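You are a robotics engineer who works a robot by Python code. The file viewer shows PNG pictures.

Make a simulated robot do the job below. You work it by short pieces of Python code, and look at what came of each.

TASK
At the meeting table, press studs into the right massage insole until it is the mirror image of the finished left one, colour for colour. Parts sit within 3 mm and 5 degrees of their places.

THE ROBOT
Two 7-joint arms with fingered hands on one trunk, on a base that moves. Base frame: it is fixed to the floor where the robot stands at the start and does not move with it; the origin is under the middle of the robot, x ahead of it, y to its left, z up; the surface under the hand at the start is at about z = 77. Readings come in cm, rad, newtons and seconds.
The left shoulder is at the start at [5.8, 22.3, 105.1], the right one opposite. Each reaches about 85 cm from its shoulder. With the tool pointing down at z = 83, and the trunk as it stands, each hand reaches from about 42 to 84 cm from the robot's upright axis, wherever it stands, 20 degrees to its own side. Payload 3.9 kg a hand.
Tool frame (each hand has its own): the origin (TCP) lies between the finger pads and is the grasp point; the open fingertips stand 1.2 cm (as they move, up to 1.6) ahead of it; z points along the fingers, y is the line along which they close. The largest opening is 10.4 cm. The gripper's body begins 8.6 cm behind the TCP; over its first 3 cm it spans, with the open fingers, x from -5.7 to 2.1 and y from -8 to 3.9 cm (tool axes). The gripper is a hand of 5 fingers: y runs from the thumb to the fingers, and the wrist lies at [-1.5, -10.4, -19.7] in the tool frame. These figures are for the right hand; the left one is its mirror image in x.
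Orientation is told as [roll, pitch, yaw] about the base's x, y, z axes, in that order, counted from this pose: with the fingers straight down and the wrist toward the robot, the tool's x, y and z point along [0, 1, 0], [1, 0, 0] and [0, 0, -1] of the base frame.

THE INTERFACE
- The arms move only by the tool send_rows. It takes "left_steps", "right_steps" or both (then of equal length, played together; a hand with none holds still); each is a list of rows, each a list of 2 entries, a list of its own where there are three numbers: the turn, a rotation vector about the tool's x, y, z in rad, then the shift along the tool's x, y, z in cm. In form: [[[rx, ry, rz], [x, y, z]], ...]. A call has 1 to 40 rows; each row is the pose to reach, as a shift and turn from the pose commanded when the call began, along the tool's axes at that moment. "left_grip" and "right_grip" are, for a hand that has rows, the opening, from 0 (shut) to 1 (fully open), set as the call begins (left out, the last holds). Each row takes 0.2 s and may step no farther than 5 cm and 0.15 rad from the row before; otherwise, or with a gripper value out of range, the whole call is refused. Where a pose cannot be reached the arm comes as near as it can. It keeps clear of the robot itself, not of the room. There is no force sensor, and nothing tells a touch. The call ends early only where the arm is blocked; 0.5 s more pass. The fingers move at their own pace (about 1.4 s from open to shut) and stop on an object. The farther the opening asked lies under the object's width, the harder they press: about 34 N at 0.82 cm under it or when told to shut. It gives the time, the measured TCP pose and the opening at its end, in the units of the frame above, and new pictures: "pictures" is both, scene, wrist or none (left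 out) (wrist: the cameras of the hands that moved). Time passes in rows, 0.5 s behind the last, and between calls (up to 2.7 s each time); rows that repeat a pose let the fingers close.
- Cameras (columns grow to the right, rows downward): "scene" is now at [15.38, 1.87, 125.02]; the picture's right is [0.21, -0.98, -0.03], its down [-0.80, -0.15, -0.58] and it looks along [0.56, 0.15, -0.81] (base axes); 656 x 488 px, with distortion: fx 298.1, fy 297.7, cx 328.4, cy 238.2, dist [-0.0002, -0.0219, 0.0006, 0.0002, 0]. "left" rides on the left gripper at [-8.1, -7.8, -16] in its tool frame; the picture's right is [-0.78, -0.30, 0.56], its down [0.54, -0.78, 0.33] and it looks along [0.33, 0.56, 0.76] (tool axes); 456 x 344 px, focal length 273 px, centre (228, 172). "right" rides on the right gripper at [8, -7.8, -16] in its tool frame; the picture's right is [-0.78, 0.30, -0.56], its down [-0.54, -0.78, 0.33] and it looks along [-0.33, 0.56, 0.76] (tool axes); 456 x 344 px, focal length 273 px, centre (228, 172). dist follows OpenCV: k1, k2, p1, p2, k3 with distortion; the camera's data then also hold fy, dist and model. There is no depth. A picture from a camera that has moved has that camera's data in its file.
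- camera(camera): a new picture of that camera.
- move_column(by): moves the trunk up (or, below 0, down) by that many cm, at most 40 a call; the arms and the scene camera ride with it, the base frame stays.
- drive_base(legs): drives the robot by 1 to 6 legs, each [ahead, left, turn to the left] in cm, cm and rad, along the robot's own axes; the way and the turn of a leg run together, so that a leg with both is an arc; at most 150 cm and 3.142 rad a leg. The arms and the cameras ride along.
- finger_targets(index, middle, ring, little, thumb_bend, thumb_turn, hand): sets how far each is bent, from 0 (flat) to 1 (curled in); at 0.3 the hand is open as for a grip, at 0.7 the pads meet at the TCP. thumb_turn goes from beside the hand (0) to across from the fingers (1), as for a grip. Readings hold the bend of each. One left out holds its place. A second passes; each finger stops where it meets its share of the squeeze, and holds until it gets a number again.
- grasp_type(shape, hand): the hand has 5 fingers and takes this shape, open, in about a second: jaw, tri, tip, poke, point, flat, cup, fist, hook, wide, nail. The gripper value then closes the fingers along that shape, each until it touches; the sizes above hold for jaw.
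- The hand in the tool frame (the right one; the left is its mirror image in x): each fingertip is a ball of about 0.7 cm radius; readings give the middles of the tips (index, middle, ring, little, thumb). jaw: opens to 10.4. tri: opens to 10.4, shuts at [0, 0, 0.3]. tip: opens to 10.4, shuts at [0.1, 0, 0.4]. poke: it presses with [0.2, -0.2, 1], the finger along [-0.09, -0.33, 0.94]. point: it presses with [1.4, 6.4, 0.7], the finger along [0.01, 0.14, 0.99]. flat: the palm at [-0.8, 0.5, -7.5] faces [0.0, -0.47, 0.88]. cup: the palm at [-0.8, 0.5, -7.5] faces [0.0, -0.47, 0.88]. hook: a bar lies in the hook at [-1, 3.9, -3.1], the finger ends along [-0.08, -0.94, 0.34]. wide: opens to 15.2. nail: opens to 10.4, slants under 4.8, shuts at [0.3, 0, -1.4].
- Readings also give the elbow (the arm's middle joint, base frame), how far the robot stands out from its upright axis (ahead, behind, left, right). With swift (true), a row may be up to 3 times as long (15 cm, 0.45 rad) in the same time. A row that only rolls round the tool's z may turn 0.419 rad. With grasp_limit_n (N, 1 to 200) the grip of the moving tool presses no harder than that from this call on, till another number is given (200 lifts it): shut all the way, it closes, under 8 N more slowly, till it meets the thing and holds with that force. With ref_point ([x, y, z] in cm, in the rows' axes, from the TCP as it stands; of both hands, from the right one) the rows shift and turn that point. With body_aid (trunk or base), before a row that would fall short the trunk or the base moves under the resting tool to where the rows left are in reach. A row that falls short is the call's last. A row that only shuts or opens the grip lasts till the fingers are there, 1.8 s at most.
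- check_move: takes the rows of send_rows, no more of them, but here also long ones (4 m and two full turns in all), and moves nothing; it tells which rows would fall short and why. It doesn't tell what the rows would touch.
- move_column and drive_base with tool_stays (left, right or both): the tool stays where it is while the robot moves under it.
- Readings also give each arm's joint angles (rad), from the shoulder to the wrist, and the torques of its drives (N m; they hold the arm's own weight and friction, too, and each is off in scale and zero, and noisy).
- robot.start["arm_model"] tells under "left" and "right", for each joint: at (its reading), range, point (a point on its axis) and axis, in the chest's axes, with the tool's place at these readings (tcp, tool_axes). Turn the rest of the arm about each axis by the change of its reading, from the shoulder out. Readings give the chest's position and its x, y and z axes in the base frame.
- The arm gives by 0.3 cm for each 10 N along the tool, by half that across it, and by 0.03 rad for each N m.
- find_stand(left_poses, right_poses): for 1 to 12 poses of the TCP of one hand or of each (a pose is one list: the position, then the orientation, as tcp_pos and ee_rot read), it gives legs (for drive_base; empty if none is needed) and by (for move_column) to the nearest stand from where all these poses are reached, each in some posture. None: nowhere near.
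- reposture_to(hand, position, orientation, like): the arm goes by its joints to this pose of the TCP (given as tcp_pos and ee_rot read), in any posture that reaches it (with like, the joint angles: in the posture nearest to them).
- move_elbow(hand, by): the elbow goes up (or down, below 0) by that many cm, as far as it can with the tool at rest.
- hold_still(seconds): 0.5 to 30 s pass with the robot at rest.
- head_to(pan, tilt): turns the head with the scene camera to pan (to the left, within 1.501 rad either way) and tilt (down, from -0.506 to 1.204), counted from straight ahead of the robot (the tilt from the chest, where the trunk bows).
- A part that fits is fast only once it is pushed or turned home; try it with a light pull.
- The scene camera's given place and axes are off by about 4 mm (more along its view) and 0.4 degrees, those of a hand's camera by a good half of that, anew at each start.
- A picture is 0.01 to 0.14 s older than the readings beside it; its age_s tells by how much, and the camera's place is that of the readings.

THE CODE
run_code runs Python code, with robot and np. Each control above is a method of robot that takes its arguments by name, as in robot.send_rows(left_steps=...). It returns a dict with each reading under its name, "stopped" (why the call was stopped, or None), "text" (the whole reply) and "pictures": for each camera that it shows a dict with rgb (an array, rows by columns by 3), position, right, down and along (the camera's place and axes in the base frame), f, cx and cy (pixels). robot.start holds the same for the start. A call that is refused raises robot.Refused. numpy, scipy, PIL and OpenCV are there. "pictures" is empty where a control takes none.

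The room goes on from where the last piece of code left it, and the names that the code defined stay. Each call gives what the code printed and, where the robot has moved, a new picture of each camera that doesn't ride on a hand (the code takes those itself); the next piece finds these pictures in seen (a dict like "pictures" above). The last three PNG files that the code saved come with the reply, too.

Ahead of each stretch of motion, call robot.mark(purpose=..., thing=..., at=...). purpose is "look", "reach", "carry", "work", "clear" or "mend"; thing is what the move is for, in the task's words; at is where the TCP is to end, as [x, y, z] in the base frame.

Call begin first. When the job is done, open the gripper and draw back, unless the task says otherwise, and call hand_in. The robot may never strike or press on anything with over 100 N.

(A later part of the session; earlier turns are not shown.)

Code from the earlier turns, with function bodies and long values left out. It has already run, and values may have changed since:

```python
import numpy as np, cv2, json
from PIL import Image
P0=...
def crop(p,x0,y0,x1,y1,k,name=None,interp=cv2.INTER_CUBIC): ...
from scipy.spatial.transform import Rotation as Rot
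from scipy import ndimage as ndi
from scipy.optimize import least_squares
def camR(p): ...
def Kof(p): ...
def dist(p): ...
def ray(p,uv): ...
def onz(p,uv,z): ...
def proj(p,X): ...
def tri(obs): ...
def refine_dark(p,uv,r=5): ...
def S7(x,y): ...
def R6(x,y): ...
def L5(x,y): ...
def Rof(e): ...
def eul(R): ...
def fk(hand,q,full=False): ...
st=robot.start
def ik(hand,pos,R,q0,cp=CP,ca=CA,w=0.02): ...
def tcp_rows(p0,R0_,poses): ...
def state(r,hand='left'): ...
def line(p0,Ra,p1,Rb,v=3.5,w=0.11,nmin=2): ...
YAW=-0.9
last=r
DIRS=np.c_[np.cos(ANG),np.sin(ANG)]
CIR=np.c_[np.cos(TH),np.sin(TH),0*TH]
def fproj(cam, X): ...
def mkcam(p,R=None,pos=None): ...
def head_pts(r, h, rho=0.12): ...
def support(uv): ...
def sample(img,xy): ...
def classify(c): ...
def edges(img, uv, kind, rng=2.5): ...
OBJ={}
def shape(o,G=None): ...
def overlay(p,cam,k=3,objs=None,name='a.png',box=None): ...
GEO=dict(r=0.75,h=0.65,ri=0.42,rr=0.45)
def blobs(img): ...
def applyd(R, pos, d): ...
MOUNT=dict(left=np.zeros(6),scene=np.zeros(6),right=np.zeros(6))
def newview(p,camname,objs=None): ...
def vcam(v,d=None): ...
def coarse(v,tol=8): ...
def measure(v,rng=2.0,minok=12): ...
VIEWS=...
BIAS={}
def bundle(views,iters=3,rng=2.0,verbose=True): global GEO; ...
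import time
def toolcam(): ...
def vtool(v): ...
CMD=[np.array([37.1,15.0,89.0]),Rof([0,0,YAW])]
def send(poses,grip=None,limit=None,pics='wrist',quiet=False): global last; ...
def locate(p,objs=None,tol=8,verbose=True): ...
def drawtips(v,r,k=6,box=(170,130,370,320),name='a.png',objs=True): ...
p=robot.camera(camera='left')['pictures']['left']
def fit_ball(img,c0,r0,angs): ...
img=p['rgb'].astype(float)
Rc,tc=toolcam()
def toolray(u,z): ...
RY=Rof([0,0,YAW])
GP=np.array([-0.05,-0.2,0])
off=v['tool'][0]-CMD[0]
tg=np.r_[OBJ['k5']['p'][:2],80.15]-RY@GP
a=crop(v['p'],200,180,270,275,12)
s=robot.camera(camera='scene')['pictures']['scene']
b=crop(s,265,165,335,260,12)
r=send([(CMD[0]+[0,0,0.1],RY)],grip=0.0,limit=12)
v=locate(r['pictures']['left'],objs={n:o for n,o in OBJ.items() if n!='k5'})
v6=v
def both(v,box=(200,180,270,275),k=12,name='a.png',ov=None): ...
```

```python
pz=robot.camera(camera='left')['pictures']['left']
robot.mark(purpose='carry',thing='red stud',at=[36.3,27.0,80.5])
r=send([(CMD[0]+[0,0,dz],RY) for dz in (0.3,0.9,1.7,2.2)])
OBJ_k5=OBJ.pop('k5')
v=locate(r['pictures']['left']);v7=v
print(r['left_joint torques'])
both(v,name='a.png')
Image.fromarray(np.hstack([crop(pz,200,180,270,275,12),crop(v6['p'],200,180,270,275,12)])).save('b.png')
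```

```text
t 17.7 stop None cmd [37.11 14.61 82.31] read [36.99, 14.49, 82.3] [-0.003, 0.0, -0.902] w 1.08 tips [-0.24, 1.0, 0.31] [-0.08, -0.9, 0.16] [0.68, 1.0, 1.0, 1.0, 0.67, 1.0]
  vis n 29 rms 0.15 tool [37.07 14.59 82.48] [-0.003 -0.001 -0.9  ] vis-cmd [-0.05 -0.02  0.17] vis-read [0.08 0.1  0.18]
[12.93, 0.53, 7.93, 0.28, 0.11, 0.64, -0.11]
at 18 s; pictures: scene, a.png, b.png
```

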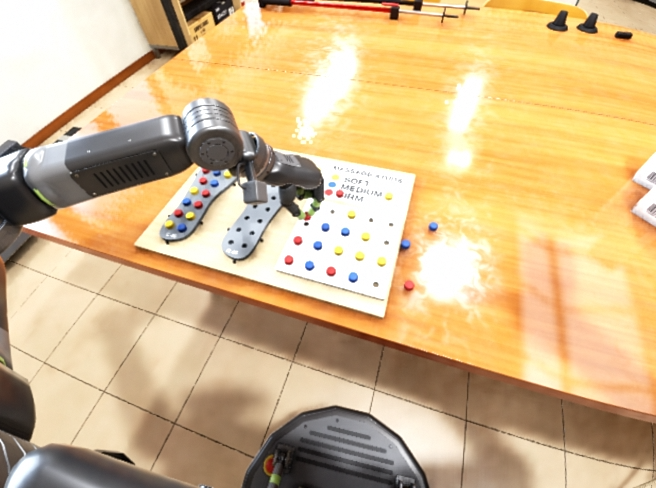

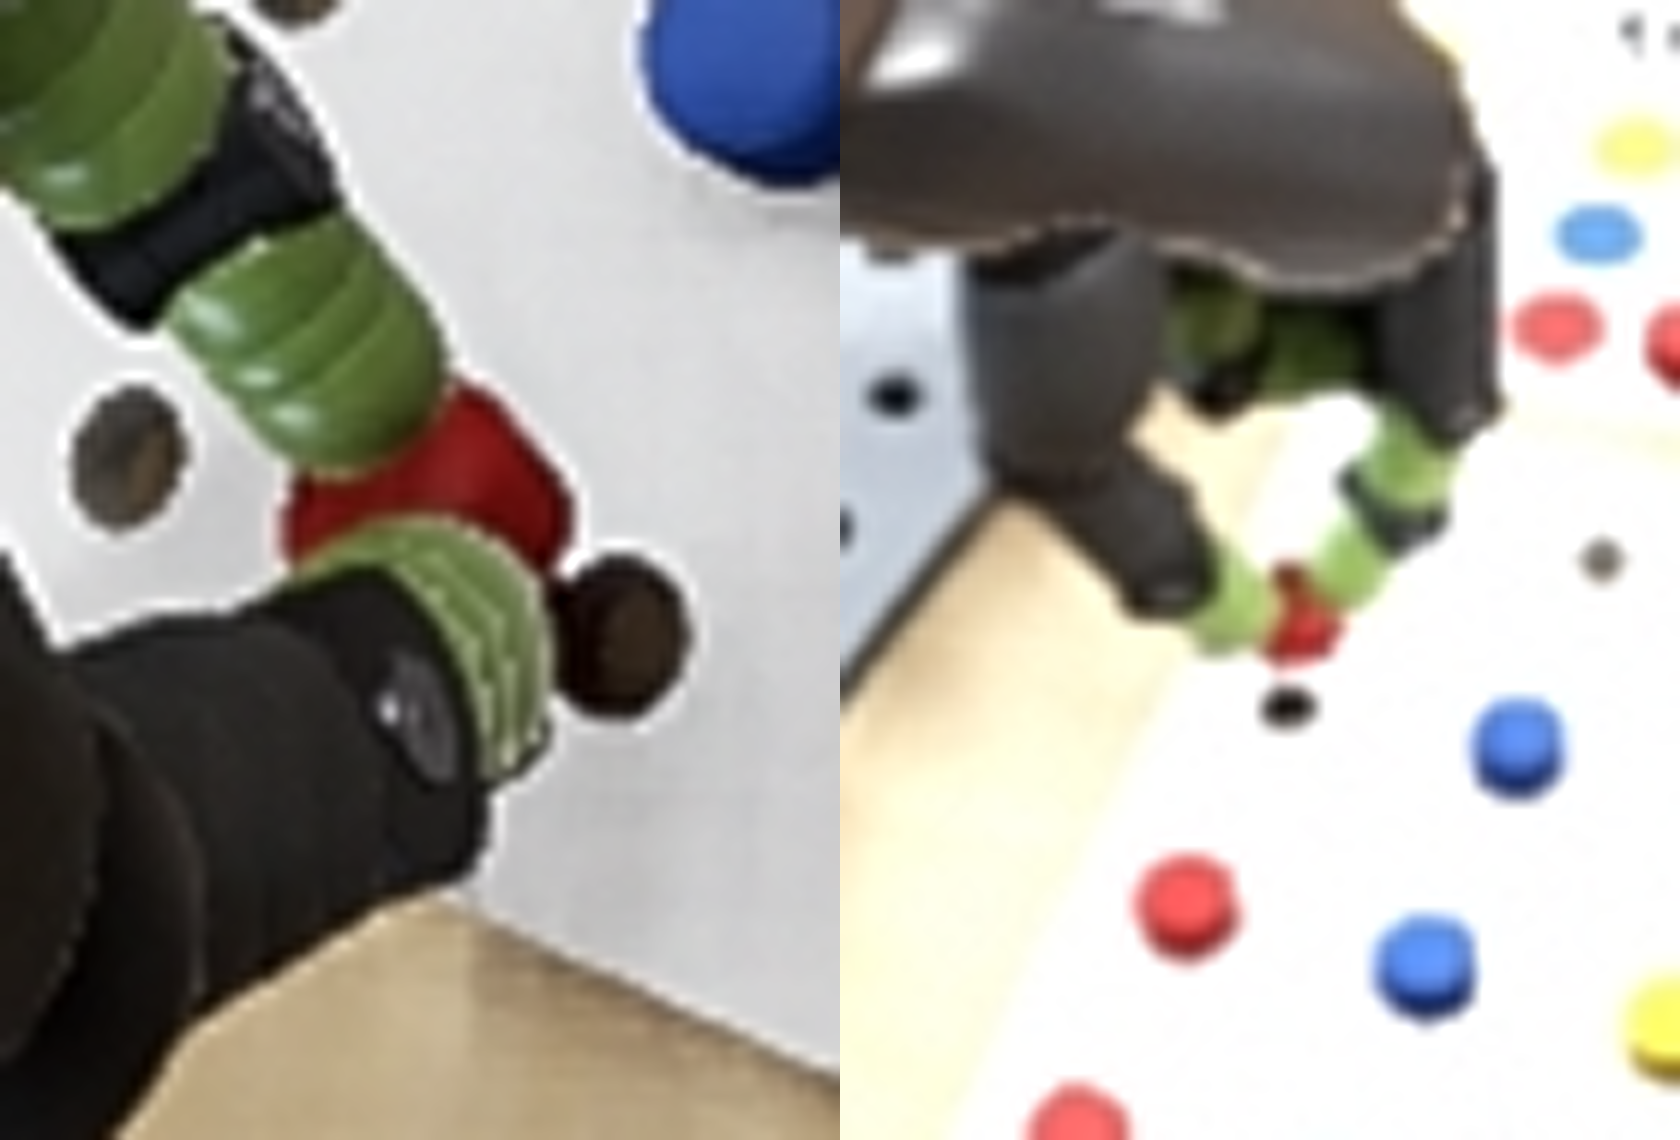

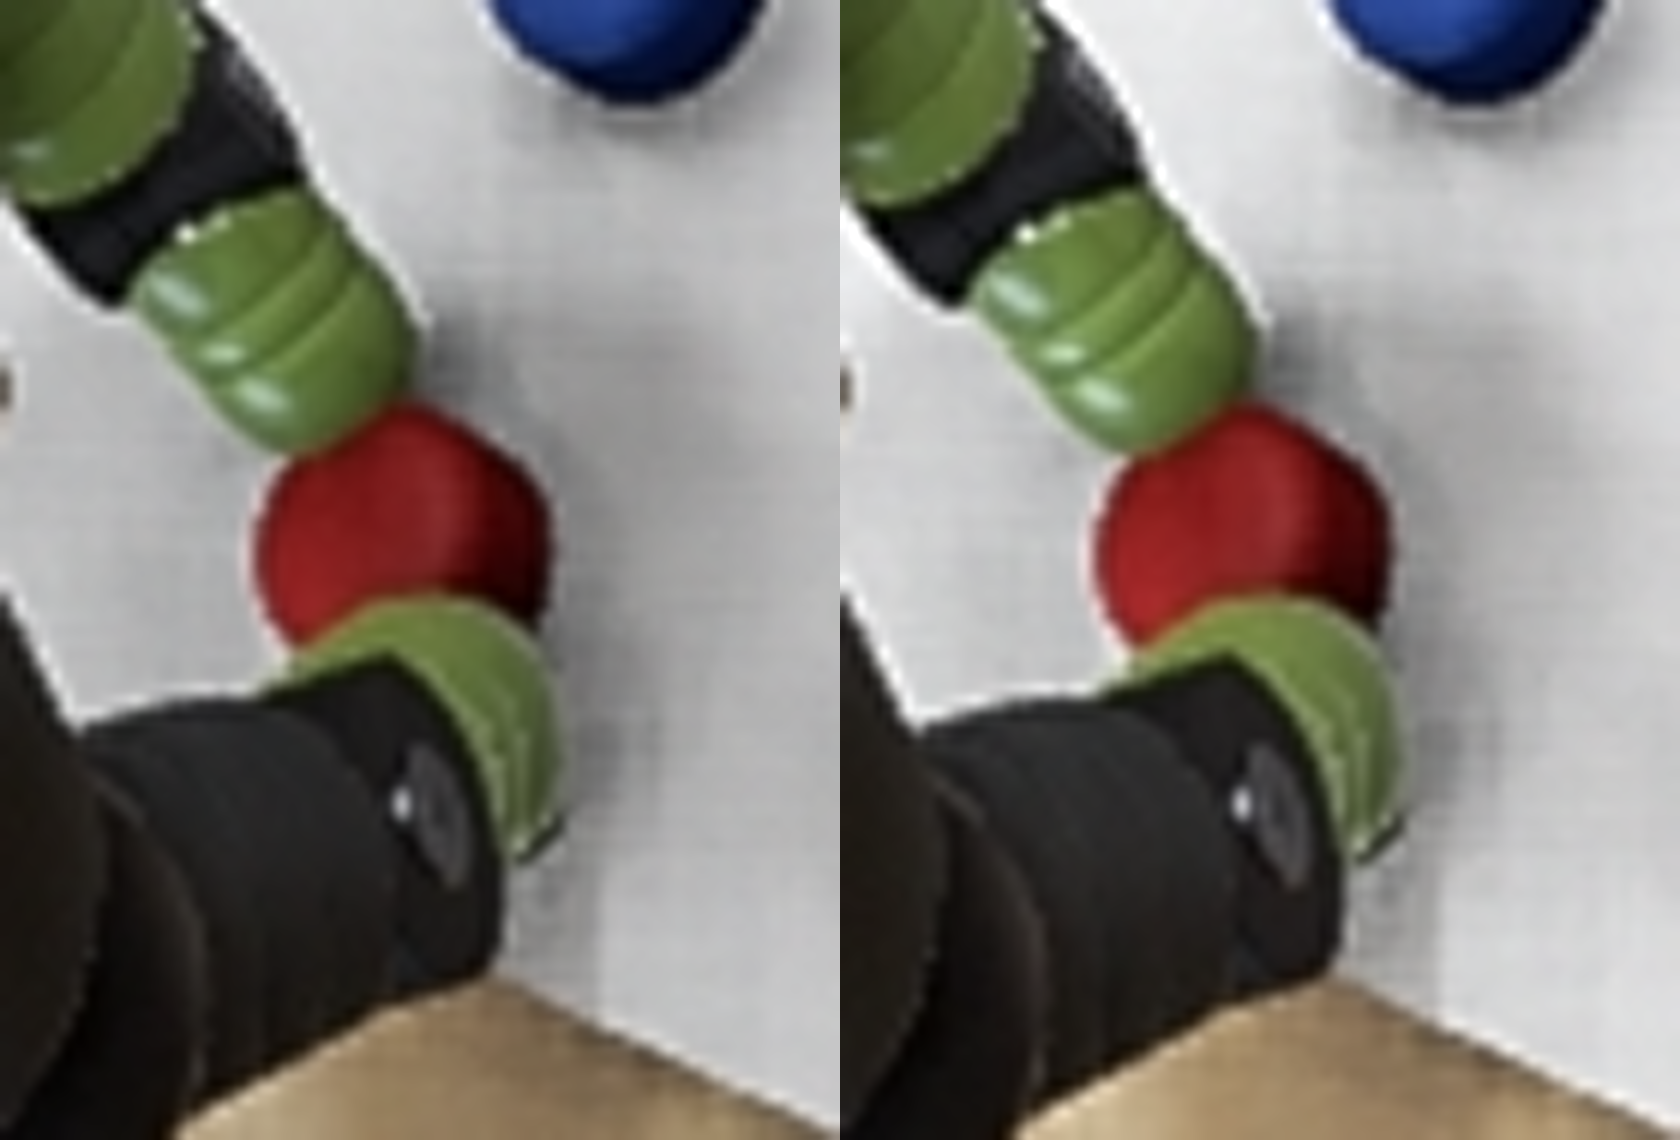

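```python
def avgpic(cam,n=4):
    ps=[robot.camera(camera=cam)['pictures'][cam] for i in range(n)]
    p=dict(ps[-1]);p['rgb']=np.round(np.mean([q['rgb'] for q in ps],0)).astype(np.uint8);return p
pl_=avgpic('left',3);ps_=avgpic('scene',3)
def gam(a,g): return (255*(a/255.)**g).astype(np.uint8)
a=gam(crop(pl_,215,203,260,248,20),0.6)
b=gam(crop(ps_,294,203,320,229,35),1.3)[:900,:900]
Image.fromarray(np.hstack([a,b])).save('a.png')
pr_=robot.camera(camera='right')['pictures']['right'];crop(pr_,0,0,456,344,2,'r.png');
```

```text
at 18 s; pictures: a.png, r.png
```

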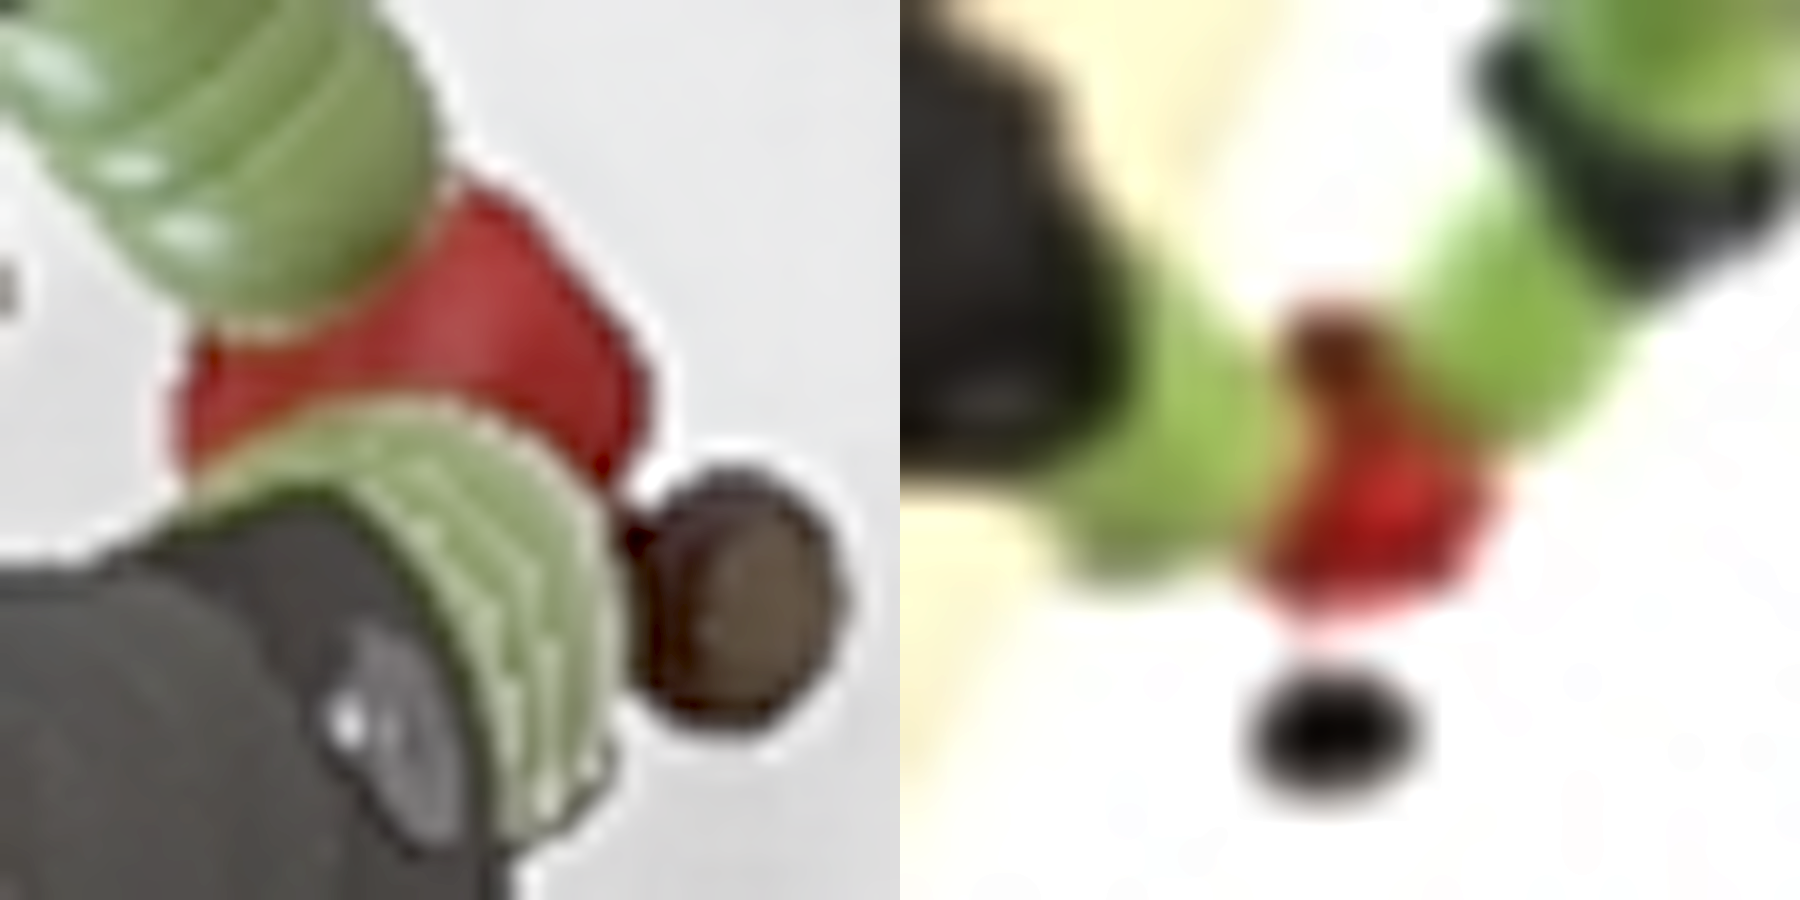

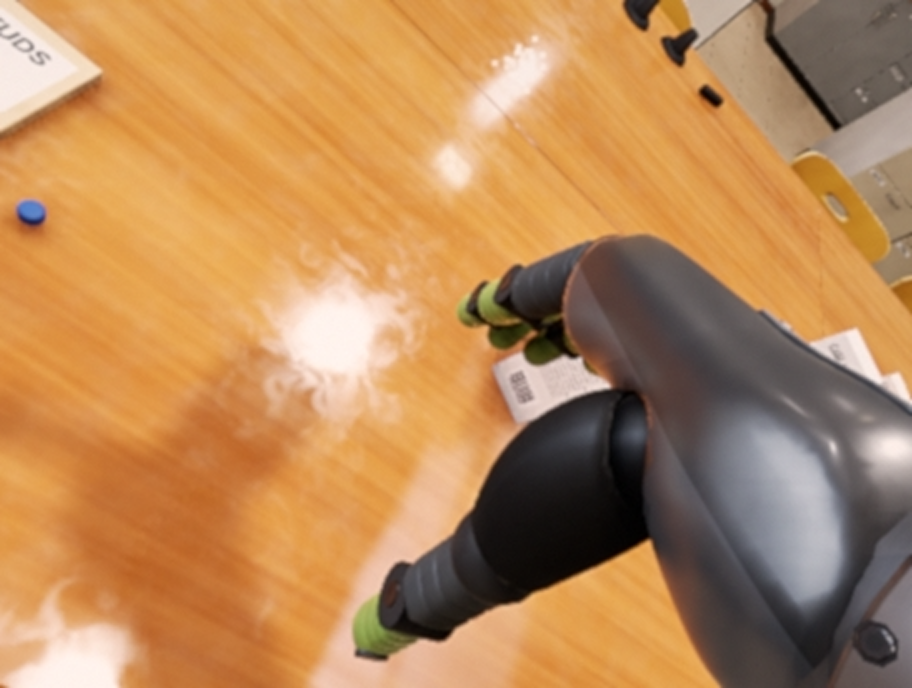

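```python
vs=newview(ps_,'scene');coarse(vs)
def refine_view(v):
    for it in range(2):
        obs=measure(v,2.0)
        X=np.vstack([v['objs'][n]['p']+shape(v['objs'][n])[i] for n,a,i,m in obs]);A=np.concatenate([o[1] for o in obs])
        M=np.concatenate([o[3]-BIAS[(v['cn'],v['objs'][o[0]]['kind'])] for o in obs])
        def f(d):
            e=(fproj(vcam(v,d),X)*DIRS[A]).sum(1)-M
            e=np.sign(e)*np.sqrt(2*0.3**2*(np.sqrt(1+(e/0.3)**2)-1))
            return np.r_[e/0.6,(d-MOUNT[v['cn']])/np.array([.002]*3+[.1]*3)]
        v['d']=least_squares(f,v['d']).x
refine_view(vs)
STEM=dict(r=0.46,L=0.55)
def stud_parts(c,ax):
    # c: centre of the head, ax: up axis
    ax=ax/np.linalg.norm(ax);Rr=Rot.align_vectors([ax],[[0,0,1]])[0].as_matrix()
    hp=head_pts(GEO['r']-0.01,GEO['h'])+[0,0,GEO['h']/2]
    sp=np.vstack([CIR*STEM['r']+[0,0,-GEO['h']/2],CIR*STEM['r']+[0,0,-GEO['h']/2-STEM['L']]])
    return c+hp@Rr.T,c+sp@Rr.T
def sdf_hull(uv,xy):
    h=(uv@DIRS.T).max(0); return (xy@DIRS.T-h).max(-1)
def prep(img,box,col='R'):
    a=img[box[1]:box[3],box[0]:box[2]].astype(float);r,g,b=a[...,0]+8,a[...,1]+8,a[...,2]+8
    yy,xx=np.mgrid[box[1]:box[3],box[0]:box[2]]
    m=np.clip((r/g-1.15)/0.9,0,1)
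    fing=((g>r*1.02)&(g>1.2*b))|((a.max(2)<90)&(m<0.5))
    fing=ndi.binary_dilation(fing)
    return np.c_[xx.ravel(),yy.ravel()],m.ravel(),(~fing).ravel()
D=[(vcam(v7),prep(pl_['rgb'],(215,203,255,244)),0.5),(vcam(vs),prep(ps_['rgb'],(298,207,316,221)),0.7)]
Tp,TR=v7['tool']
def axof(x): return TR@Rot.from_rotvec([x[3],x[4],0]).apply([0,0,-1])
def fres(x):
    hp,sp=stud_parts(Tp+TR@x[:3],axof(x));o=[]
    for cam,(xy,m,w),s in D:
        d=np.minimum(sdf_hull(fproj(cam,hp),xy),sdf_hull(fproj(cam,sp),xy))
        o.append((1/(1+np.exp(np.clip(d/s*2,-30,30)))-m)[w])
    o.append((x[:3]-[0,0,0.7])/np.array([.5,.5,.5])*0.5)
    return np.concatenate(o)
sol=[]
for a in np.radians([-90,-60,-30,0,30,60,90]):
    for b in np.radians([-30,0,30]):
        s=least_squares(fres,[0,0,0.7,a,b]);sol.append((s.cost,s.x))
sol.sort(key=lambda z:z[0])
for c,x in sol[:12]: print(round(c,2),x[:3].round(2),np.degrees(x[3:]).round(0),(TR.T@axof(x)).round(2))
def drawstud(p,cam,c,ax,box,k,g=1):
    im=gam(crop(p,*box,k),g).copy();hp,sp=stud_parts(c,ax)
    for P in (hp[:48],hp[96:144],hp[144:],sp[48:]):
        uv=(fproj(cam,P)-box[:2]+.5)*k-.5
        cv2.polylines(im,[np.round(uv*16).astype(np.int32)],True,(0,255,255),1,cv2.LINE_AA,4)
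    return im
x=sol[0][1]
Image.fromarray(np.hstack([drawstud(pl_,vcam(v7),Tp+TR@x[:3],axof(x),(215,203,260,248),20,.6),drawstud(ps_,vcam(vs),Tp+TR@x[:3],axof(x),(294,203,320,229),35)[:900,:900]])).save('a.png')
```

```text
12.48 [-0.06  0.12  0.96] [-100.   16.] [-0.15 -0.97  0.2 ]
12.48 [-0.06  0.11  0.96] [-100.   15.] [-0.15 -0.97  0.2 ]
12.5 [-0.05  0.13  0.98] [-101.   13.] [-0.12 -0.97  0.21]
13.33 [-0.04  0.11  0.95] [-12.  37.] [-0.59 -0.2  -0.78]
13.34 [-0.06  0.09  0.91] [-12.  36.] [-0.58 -0.2  -0.79]
13.34 [-0.08  0.07  0.87] [-13.  35.] [-0.56 -0.21 -0.8 ]
13.34 [-0.08  0.07  0.87] [-13.  35.] [-0.56 -0.21 -0.8 ]
13.34 [-0.1   0.08  0.85] [78. -9.] [ 0.12  0.97 -0.2 ]
13.37 [-0.13  0.04  0.79] [-18.  31.] [-0.5  -0.29 -0.81]
13.38 [-0.16  0.02  0.74] [ 77. -11.] [ 0.14  0.97 -0.21]
13.38 [-0.17  0.    0.71] [ 77. -12.] [ 0.15  0.97 -0.2 ]
13.4 [-0.22 -0.02  0.64] [-32.  23.] [-0.37 -0.51 -0.78]
at 18 s; pictures: a.png
```

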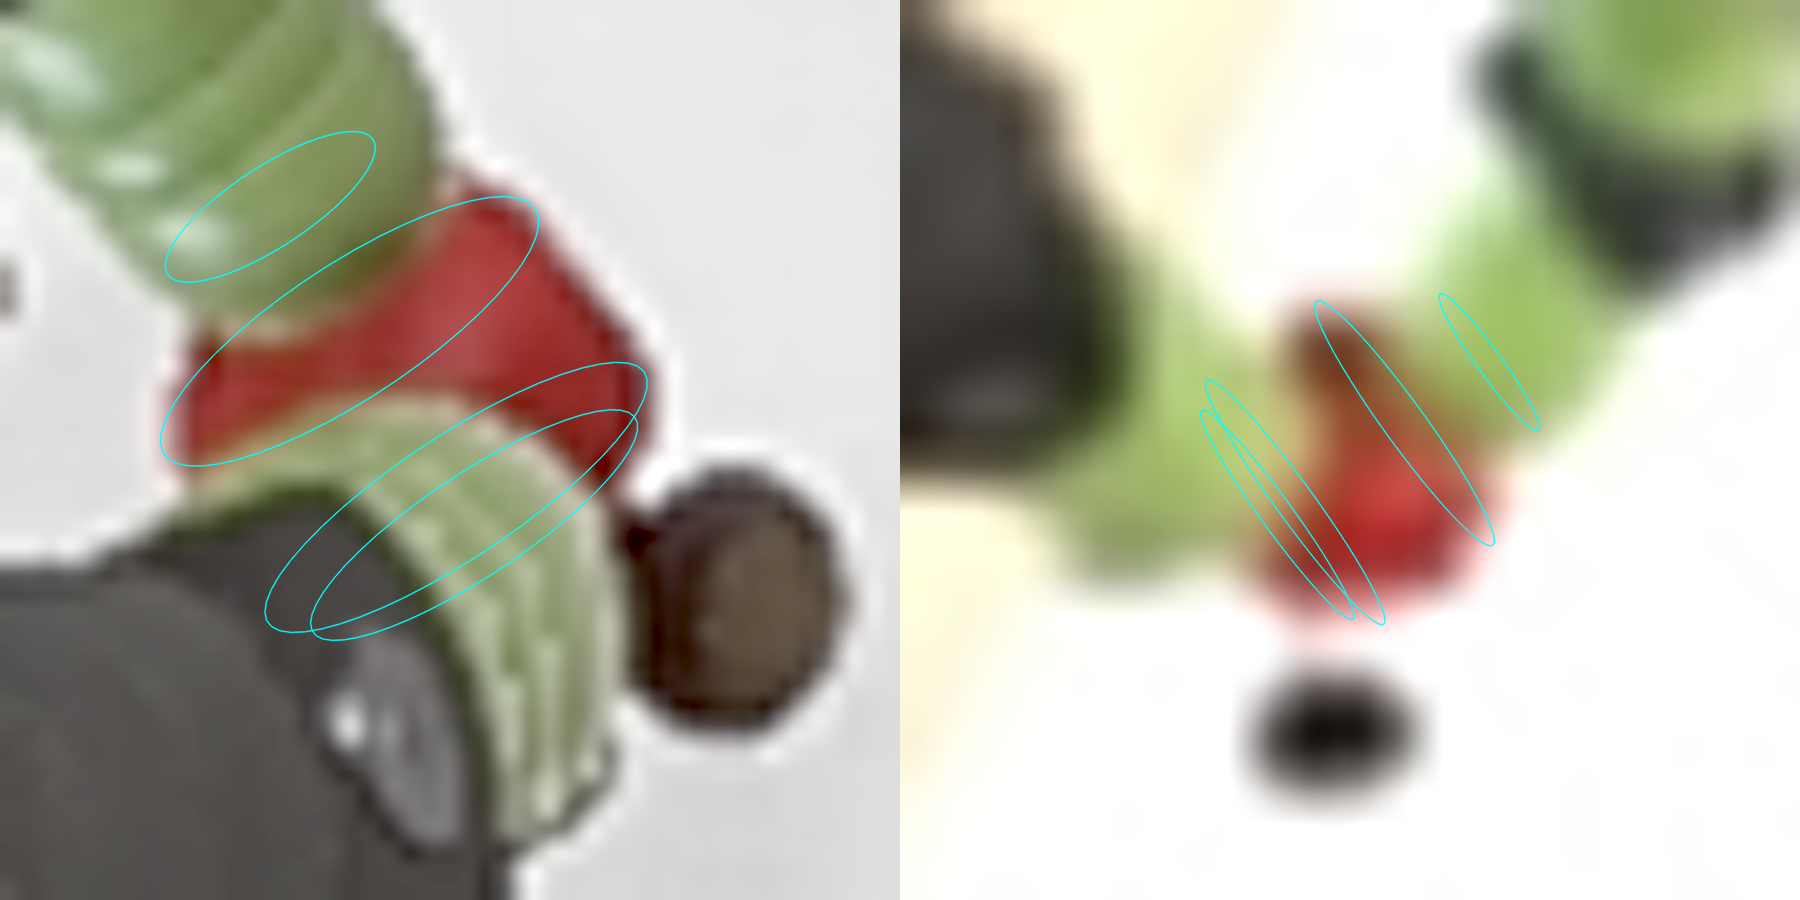

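```python
pr0,Rr0=state(st,'right');RC_t=Rr0.T@(P0['right']['position']-pr0);RC_R=camR(P0['right'])@Rr0
print(RC_t)
HS_R=np.array([[0.6,5.9,0.3,1],[-4.3,5.7,-1.9,1],[-2.8,6,0,1],[0,-6,0.2,1],[0,-5.5,-3,1.5],[0,6,-3,1.5],[-3.5,5.5,-4,1.5],[0,3,-7.5,2.5],[-3.5,3,-7.5,2.5],[-1.5,-4,-9,4],[-1.5,-1,-10,4],[-1.5,-6,-14,4.5],[-1.5,-10.4,-19.7,5.5],[8,-7.8,-17,3.5],[4,-8,-17,3]])
HS_L=HS_R*[-1,1,1,1]
HS_L[:4,:3]=[[0,1,0.3],[4,-0.8,-5.5],[0,4,-3],[0,-1,0.2]]
CPn=np.array(last['chest position']);CAn=np.array(last['chest axes']).T
def spheres(HS,p,R): return np.c_[p+HS[:,:3]@R.T,HS[:,3]]
def over_table(P): return P[:,0]>18.3+0.108*P[:,1]
def clearance(S,SL):
    d=(np.linalg.norm(S[:,None,:3]-SL[None,:,:3],axis=2)-S[:,None,3]-SL[None,:,3]).min()
    dx=np.maximum(0,(18.3+0.108*S[:,1])-S[:,0]);dz=np.maximum(0,S[:,2]-80.1)
    return d,(np.hypot(dx,dz)-S[:,3]).min()
Tp,TR=v7['tool'];target=Tp+[0,0,-1.5]
SL=np.vstack([spheres(HS_L,Tp,TR),spheres(HS_L,Tp-[0,0,2],TR)])
cands=[]
for az in (40,48,56):
  for e in (10,16,22):
    for D_ in (22,25,28):
      rd=np.array([np.cos(np.radians(az))*np.cos(np.radians(e)),np.sin(np.radians(az))*np.cos(np.radians(e)),-np.sin(np.radians(e))])
      C=target-D_*rd
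      for uv in ((70,90),(70,170),(80,260),(150,60),(230,45),(320,45)):
        dc=np.array([(uv[0]-228)/273.3,(uv[1]-172)/273.3,1]);dt=dc@RC_R;dt/=np.linalg.norm(dt)
        Ra=Rot.align_vectors([rd],[dt])[0]
        for roll in np.radians(np.arange(0,360,15)):
            R=(Rot.from_rotvec(rd*roll)*Ra).as_matrix();p=C-R@RC_t
            c1,c2=clearance(spheres(HS_R,p,R),SL)
            if c1>2.5 and c2>2: cands.append((az,e,D_,uv,p,R,c1,c2))
print(len(cands))
qr=np.array(last['right_joint angles']);res=[]
t=time.time()
cands.sort(key=lambda c:c[2]+0.4*c[1]+0.1*(c[0]-40))
for c in cands[:140]:
    best=None
    for q0 in (qr,[1.0,0.6,0.8,2.0,-1.0,0.5,0.0]):
        q,e_,mg=ik('right',c[4],c[5],np.array(q0),cp=CPn,ca=CAn)
        if e_<0.01 and mg.min()>0.1:
            P=[CPn+CAn@z for z in fk('right',q,True)[2]]
            arm=np.array([np.r_[P[3]+(P[5]-P[3])*s,5] for s in np.linspace(0,1,6)])
            res.append((c,q,mg.min(),P[3],P[5],clearance(arm,SL)))
    if time.time()-t>50: break
for c,q,mg,el,wr,cl in res[:30]: print(c[:4],c[4].round(1),eul(c[5]).round(2),'cl %.1f %.1f'%c[6:],q.round(2),round(mg,2),'el',el.round(0),'wr',wr.round(0),np.round(cl,1))
```

```text
[  7.92381758  -7.73000061 -16.04757631]
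136
(56, 10, 25, (70, 90)) [41.2  1.5 87.8] [-0.91 -0.72  1.53] cl 2.9 2.1 [ 0.42  0.1  -0.35  2.03 -2.31  0.71  2.03] 0.48 el [  3. -25.  74.] wr [ 26. -14.  91.] [22.2 -1. ]
(40, 10, 28, (70, 170)) [32.6  5.1 91.6] [-1.22 -0.56  1.73] cl 2.6 3.1 [ 0.24 -0.01 -0.47  2.3  -2.55  0.79  1.84] 0.21 el [ -3. -21.  73.] wr [ 17. -11.  93.] [19.9  4. ]
(40, 10, 28, (70, 170)) [33.8  3.3 90.2] [-1.03 -0.77  1.56] cl 4.2 3.1 [ 0.18 -0.03 -0.39  2.27 -2.48  0.72  1.97] 0.24 el [ -5. -21.  72.] wr [ 18. -12.  91.] [21.3  3.1]
(40, 10, 28, (70, 170)) [34.6  1.8 88.2] [-0.73 -0.95  1.29] cl 4.4 2.2 [ 0.12 -0.06 -0.33  2.24 -2.42  0.65  2.11] 0.28 el [ -7. -20.  72.] wr [ 18. -13.  89.] [22.6  1.7]
(40, 10, 28, (80, 260)) [24.8 14.2 87.1] [-1.35  0.36  2.2 ] cl 4.8 3.0 [ 0.71  0.2  -1.03  2.28 -2.67  1.11  1.63] 0.2 el [ 11. -27.  78.] wr [14. -3. 96.] [14.  -0.2]
(40, 10, 28, (320, 45)) [35.  -1.  89.4] [-1.62  0.54  1.06] cl 3.1 2.9 [ 2.24 -0.18 -2.3   2.18 -2.56  1.62 -2.6 ] 0.22 el [ 22. -15. 119.] wr [13.  1. 95.] [11.  10.9]
(40, 10, 28, (320, 45)) [35.4 -2.3 86.5] [-1.36  0.44  1.14] cl 4.0 2.3 [ 2.19 -0.04 -2.28  2.2  -2.58  1.49 -2.5 ] 0.28 el [ 23. -20. 118.] wr [15. -1. 96.] [11.4 11.2]
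(48, 16, 25, (70, 90)) [39.9  1.4 88.1] [-0.79 -0.65  1.3 ] cl 2.9 3.2 [ 0.37 -0.05 -0.35  2.15 -2.7   0.91  2.26] 0.16 el [  2. -20.  74.] wr [ 23. -12.  94.] [19.6  1. ]
(48, 16, 25, (70, 170)) [26.9 15.3 88.7] [-1.61  0.77  2.2 ] cl 2.5 2.9 [ 0.83  0.21 -1.11  2.23 -2.72  1.09  1.29] 0.15 el [ 14. -28.  80.] wr [15. -2. 96.] [12.4 -3.3]
(48, 10, 28, (70, 90)) [33.5  3.7 94. ] [-1.49 -0.22  1.79] cl 3.1 2.2 [ 0.29  0.02 -0.48  2.34 -2.6   0.84  1.53] 0.17 el [ -1. -22.  73.] wr [ 17. -11.  95.] [20.1  4.1]
(48, 10, 28, (70, 90)) [35.3  1.7 92.4] [-1.32 -0.43  1.69] cl 4.3 2.4 [ 0.28  0.02 -0.4   2.3  -2.57  0.82  1.74] 0.21 el [ -1. -22.  73.] wr [ 18. -13.  94.] [21.2  3.1]
(48, 10, 28, (70, 90)) [36.7 -0.  90.2] [-1.11 -0.61  1.54] cl 4.5 2.5 [ 0.26  0.   -0.33  2.27 -2.55  0.8   1.93] 0.25 el [ -2. -22.  73.] wr [ 19. -14.  93.] [22.3  2.3]
(48, 10, 28, (70, 90)) [37.5 -1.4 87.6] [-0.84 -0.75  1.32] cl 5.6 2.3 [ 0.22 -0.02 -0.27  2.23 -2.53  0.79  2.11] 0.29 el [ -3. -21.  73.] wr [ 20. -15.  91.] [23.5  1.7]
(48, 10, 28, (70, 170)) [24.5 12.5 88.6] [-1.75  0.73  2.1 ] cl 4.1 2.1 [ 0.42  0.15 -0.89  2.35 -2.75  1.09  0.9 ] 0.12 el [  3. -26.  74.] wr [12. -5. 94.] [17.   5.2]
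(48, 10, 28, (70, 170)) [26.  11.5 90.5] [-1.66  0.48  2.11] cl 3.6 2.1 [ 0.46  0.16 -0.82  2.35 -2.64  1.03  1.11] 0.16 el [  4. -26.  74.] wr [14. -7. 95.] [17.1  3.9]
(48, 10, 28, (70, 170)) [33.4  5.2 91.9] [-1.27 -0.48  1.91] cl 2.8 2.4 [ 0.39  0.17 -0.48  2.24 -2.27  0.76  1.76] 0.28 el [  2. -27.  74.] wr [ 20. -13.  94.] [20.9  1.5]
(48, 10, 28, (70, 170)) [35.   3.5 90.7] [-1.11 -0.7   1.77] cl 3.9 2.5 [ 0.35  0.15 -0.41  2.19 -2.21  0.7   1.9 ] 0.32 el [  1. -27.  73.] wr [ 21. -14.  92.] [22.3  0.4]
(48, 10, 28, (70, 170)) [36.1  2.1 89. ] [-0.86 -0.89  1.55] cl 3.8 2.5 [ 0.29  0.12 -0.35  2.15 -2.17  0.65  2.04] 0.36 el [ -1. -26.  73.] wr [ 22. -15.  90.] [23.6 -0.4]
(48, 10, 28, (80, 260)) [25.5 12.2 88.1] [-1.34  0.23  2.32] cl 3.9 2.4 [ 0.74  0.33 -0.93  2.26 -2.31  0.95  1.51] 0.25 el [ 11. -31.  79.] wr [18. -7. 96.] [15.9 -1.3]
(48, 10, 28, (80, 260)) [33.5  5.6 90.8] [-0.95 -1.01  1.87] cl 4.4 2.4 [ 0.64  0.55 -0.83  2.06 -1.3   0.14  1.64] 0.45 el [  7. -38.  80.] wr [ 24. -14.  89.] [23.  -1.3]
(48, 10, 28, (320, 45)) [37.1 -1.1 89.6] [-1.65  0.54  1.19] cl 2.6 2.1 [ 2.25 -0.1  -2.38  2.21 -2.76  1.51 -2.64] 0.1 el [ 22. -18. 120.] wr [15. -2. 95.] [12.3 10.2]
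(56, 16, 25, (70, 170)) [28.  13.5 90. ] [-1.57  0.6   2.32] cl 3.8 4.2 [ 0.86  0.31 -1.    2.21 -2.38  0.95  1.22] 0.3 el [ 14. -31.  81.] wr [19. -6. 97.] [14.  -3.4]
(56, 16, 25, (80, 260)) [27.3 13.8 87.2] [-1.24  0.38  2.53] cl 3.1 3.3 [ 1.17  0.41 -1.22  2.1  -2.01  0.82  1.47] 0.41 el [ 19. -34.  89.] wr [22. -5. 98.] [12.6  4. ]
(56, 10, 28, (70, 90)) [34.5  3.8 94.2] [-1.53 -0.17  1.95] cl 3.7 2.2 [ 0.43  0.2  -0.48  2.26 -2.3   0.77  1.45] 0.25 el [  3. -28.  74.] wr [ 20. -13.  95.] [21.4  1.4]
(56, 10, 28, (70, 90)) [36.6  2.  92.9] [-1.37 -0.38  1.86] cl 4.0 2.3 [ 0.42  0.19 -0.42  2.21 -2.28  0.75  1.66] 0.3 el [  3. -28.  74.] wr [ 22. -15.  94.] [22.4  0.8]
(56, 10, 28, (70, 90)) [38.4  0.4 90.8] [-1.17 -0.57  1.73] cl 4.0 2.5 [ 0.4   0.17 -0.36  2.16 -2.27  0.75  1.85] 0.35 el [  2. -27.  74.] wr [ 23. -16.  93.] [23.6  0.4]
(56, 10, 28, (70, 90)) [39.5 -0.9 88.3] [-0.91 -0.72  1.53] cl 5.0 2.6 [ 0.37  0.14 -0.3   2.11 -2.26  0.76  2.03] 0.4 el [  1. -27.  74.] wr [ 24. -17.  91.] [24.8 -0.7]
(56, 10, 28, (70, 170)) [25.9 10.3 89.9] [-1.69  0.57  2.25] cl 5.1 2.1 [ 0.57  0.32 -0.81  2.32 -2.35  0.95  0.96] 0.19 el [  7. -31.  77.] wr [16. -9. 95.] [18.5  1.6]
(56, 10, 28, (70, 170)) [34.1  5.3 92.2] [-1.32 -0.4   2.09] cl 3.2 2.4 [ 0.59  0.39 -0.61  2.14 -1.94  0.62  1.63] 0.37 el [  7. -34.  78.] wr [ 24. -14.  94.] [22.  -0.5]
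(56, 10, 28, (70, 170)) [35.9  3.9 91.2] [-1.17 -0.63  1.97] cl 3.7 2.4 [ 0.56  0.39 -0.56  2.09 -1.87  0.56  1.77] 0.42 el [  6. -34.  77.] wr [ 25. -16.  92.] [23.3 -1.3]
at 18 s; pictures: none, as the robot has not moved
```

```python
def stud_sdf(P,c,ax,r=0.81,h=0.87,rho=0.13):
    d=P-c;s=d@ax;q=np.linalg.norm(d-s[...,None]*ax,axis=-1)
    a=q-(r-rho);b=np.abs(s)-(h/2-rho)
    head=np.minimum(np.maximum(a,b),0)+np.hypot(np.maximum(a,0),np.maximum(b,0))-rho
    a=q-STEM['r'];b=np.abs(s+h/2+STEM['L']/2-0.1)-(STEM['L']/2+0.1)
    return np.minimum(head,np.minimum(np.maximum(a,b),0)+np.hypot(np.maximum(a,0),np.maximum(b,0)))
def render(p,cam,box,k,c,ax,balls,ss=4):
    H,W=(box[3]-box[1])*ss,(box[2]-box[0])*ss
    yy,xx=np.mgrid[:H,:W];uv=np.c_[(xx.ravel()+.5)/ss-.5+box[0],(yy.ravel()+.5)/ss-.5+box[1]]
    n=cv2.undistortPoints(uv.reshape(-1,1,2),Kof(p),dist(p)).reshape(-1,2);d=np.c_[n,np.ones(len(n))]@cam[0];d/=np.linalg.norm(d,axis=1,keepdims=True)
    t=np.full(len(d),np.linalg.norm(c-cam[1])-3)
    def sd(P): return np.stack([stud_sdf(P,c,ax)]+[np.linalg.norm(P-b[:3],axis=1)-b[3] for b in balls])
    for i in range(40): t=t+np.minimum(sd(cam[1]+d*t[:,None]).min(0),1)
    P=cam[1]+d*t[:,None];S=sd(P);hit=S.min(0)<0.01;who=S.argmin(0)
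    N=np.stack([(sd(P+e*1e-3).min(0)-S.min(0))*1e3 for e in np.eye(3)],1)
    sh=0.45+0.55*np.clip(N[:,2],-0.4,1)
    col=np.where((who==0)[:,None],np.array([200,40,40.]),np.array([130,180,80.]))*sh[:,None]
    col[~hit]=225
    im=col.reshape(H,W,3).astype(np.uint8)
    return cv2.resize(im,None,fx=k/ss,fy=k/ss,interpolation=cv2.INTER_LINEAR)
img=pl_['rgb'].astype(float)
ci,ri_=fit_ball(img,(228.3,211),8.9,np.r_[np.arange(-30,20,6),np.arange(45,160,8)]);ct,rt_=fit_ball(img,(234.5,234),11,np.r_[np.arange(-125,-30,6),np.arange(-10,20,6)])
Rc,tc=toolcam()
bi=toolray(ci,0.28);bt=toolray(ct,0.2);print(ci,ri_,bi,ct,rt_,bt)
balls=[np.r_[Tp+TR@bi,0.66],np.r_[Tp+TR@bt,rt_*((bt-tc)@Rc[2])/273.3]]
rowsA=[];rowsB=[]
bA=(215,203,260,248);bB=(294,203,320,229)
rowsA.append(crop(pl_,*bA,8));rowsB.append(cv2.resize(crop(ps_,*bB,14),(360,360)))
for th in (35,47,60,78):
    s=least_squares(lambda z:fres(np.r_[z[:3],np.radians(th),z[3]]),[0,0,0.7,0]);x=np.r_[s.x[:3],np.radians(th),s.x[3]]
    c=Tp+TR@x[:3];print(th,round(s.cost,2),x[:3].round(2),np.degrees(x[4]).round(),'gaps',[round(float(stud_sdf(b[None,:3],c,axof(x))[0]-b[3]),2) for b in balls])
    rowsA.append(render(pl_,vcam(v7),bA,8,c,axof(x),balls));rowsB.append(cv2.resize(render(ps_,vcam(vs),bB,14,c,axof(x),balls),(360,360)))
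Image.fromarray(gam(np.vstack([np.hstack(rowsA),np.hstack(rowsB)]),0.8)).save('a.png')
```

```text
[227.76922241 210.25171593] 9.044626558287673 [-0.20919534  1.01452935  0.28      ] [234.41826792 233.83749389] 11.591422389181973 [-0.13444829 -0.87689183  0.2       ]
35 15.58 [-0.14  0.03  0.75] -2.0 gaps [-0.15, -0.55]
47 15.13 [-0.15  0.05  0.74] 4.0 gaps [-0.07, -0.59]
60 16.75 [-0.19  0.02  0.65] 8.0 gaps [-0.05, -0.63]
78 13.36 [-0.11  0.07  0.83] -10.0 gaps [-0.08, -0.46]
at 18 s; pictures: a.png
```

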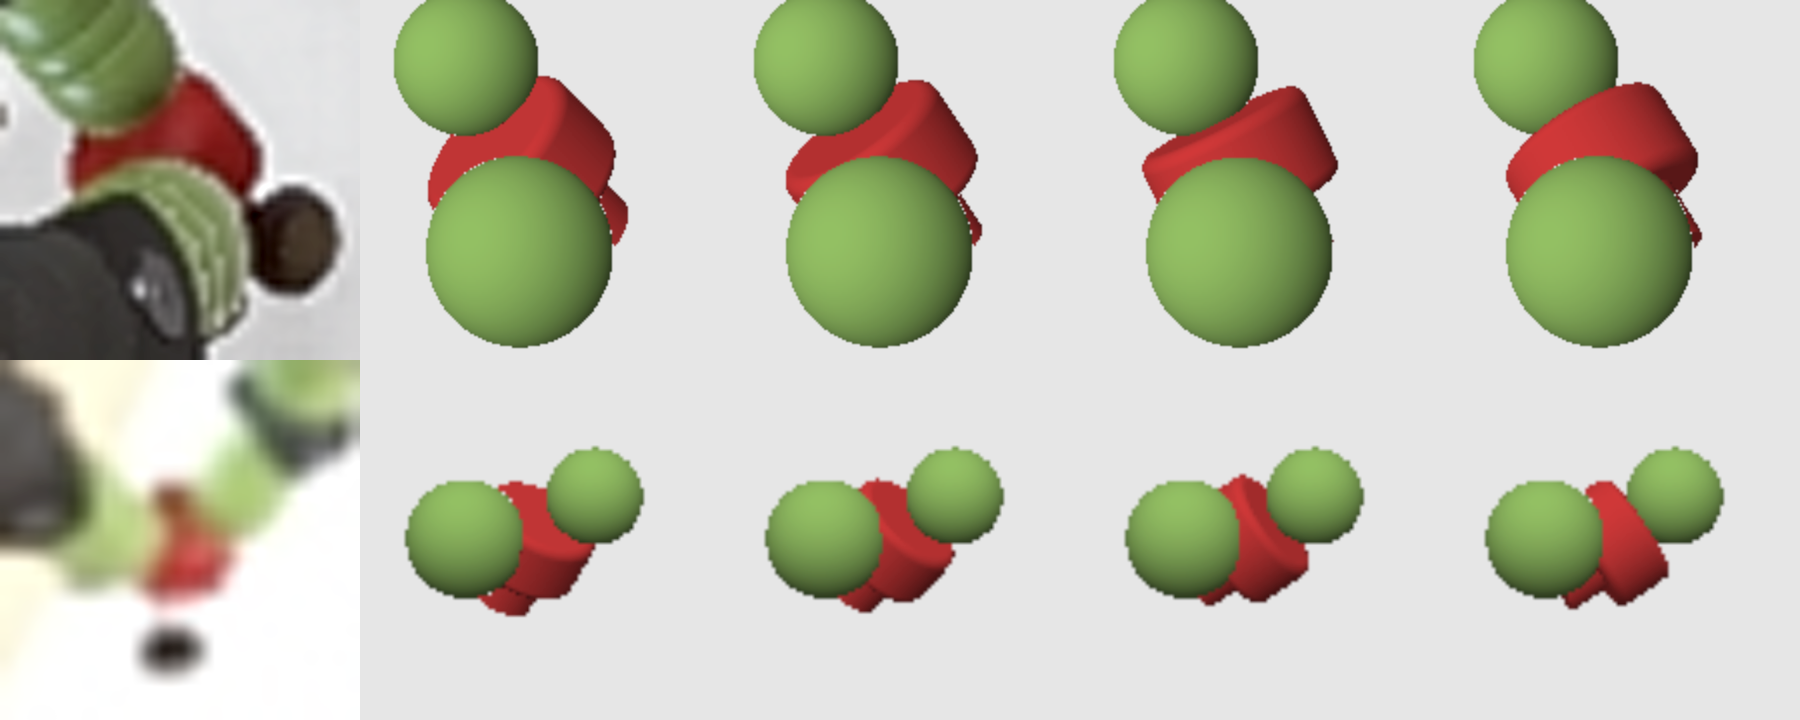

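```python
OBJ['k5']=dict(kind='K',grp='rh',p=np.r_[OBJ_k5['p'][:2],OBJ['k0']['p'][2]])
sc_t=np.array([-0.12,0.07,0.82])
Ry2=Rof([0,0,-1.25])
Rm=Ry2@Rot.from_rotvec([np.radians(-15),0,0]).as_matrix()
ax_t=Rot.from_rotvec([np.radians(40),0,0]).apply([0,0,-1])
print('axis',ax_t,(Rm@ax_t).round(2),'thumb dir',(Rm@[0,-1,0]).round(2))
off=v7['tool'][0]-CMD[0]
cen=OBJ['k5']['p']+Ry2@[0,0.37,0]+[0,0,1.65]
tg=cen-Rm@sc_t
poses=line(CMD[0],CMD[1],tg-off,Rm,nmin=6)
print(robot.check_move(left_steps=tcp_rows(CMD[0],CMD[1],poses))['text'])
assert (Rm@[0,-1,0])[2]<0
robot.mark(purpose='mend',thing='red stud that rolled in the pinch',at=(tg-[0,0,0.9]).round(1).tolist())
r=send(poses)
pl2=avgpic('left',3);ps2=avgpic('scene',3)
v8=locate(pl2);vs2=newview(ps2,'scene');coarse(vs2);refine_view(vs2)
u=fproj(vcam(vs2),cen).astype(int);bB2=(u[0]-13,u[1]-13,u[0]+13,u[1]+13)
Image.fromarray(np.hstack([gam(crop(pl2,*bA,20),0.6),crop(ps2,*bB2,35)[:900,:900]])).save('a.png')
```

```text
axis [ 0.          0.64278761 -0.76604444] [ 0.13 -0.4   0.91] thumb dir [-0.3   0.92 -0.26]
every row is in reach
left fingertips at the last pose, as now bent (base frame): [[37.3, 13.6, 81.4], [37.4, 16.6, 87.0], [38.9, 17.5, 87.7], [40.0, 18.1, 88.1], [36.9, 15.4, 81.0]]
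t 19.5 stop None cmd [37.21 14.68 81.39] read [37.22, 14.64, 81.42] [0.003, -0.26, -1.25] w 1.08 tips [-0.24, 1.0, 0.31] [-0.08, -0.9, 0.16] [0.68, 1.0, 1.0, 1.0, 0.67, 1.0]
  vis n 26 rms 0.22 tool [37.31 14.68 81.55] [ 0.003 -0.26  -1.251] vis-cmd [ 0.1  -0.    0.16] vis-read [0.09 0.04 0.13]
at 19 s; pictures: scene, a.png
```

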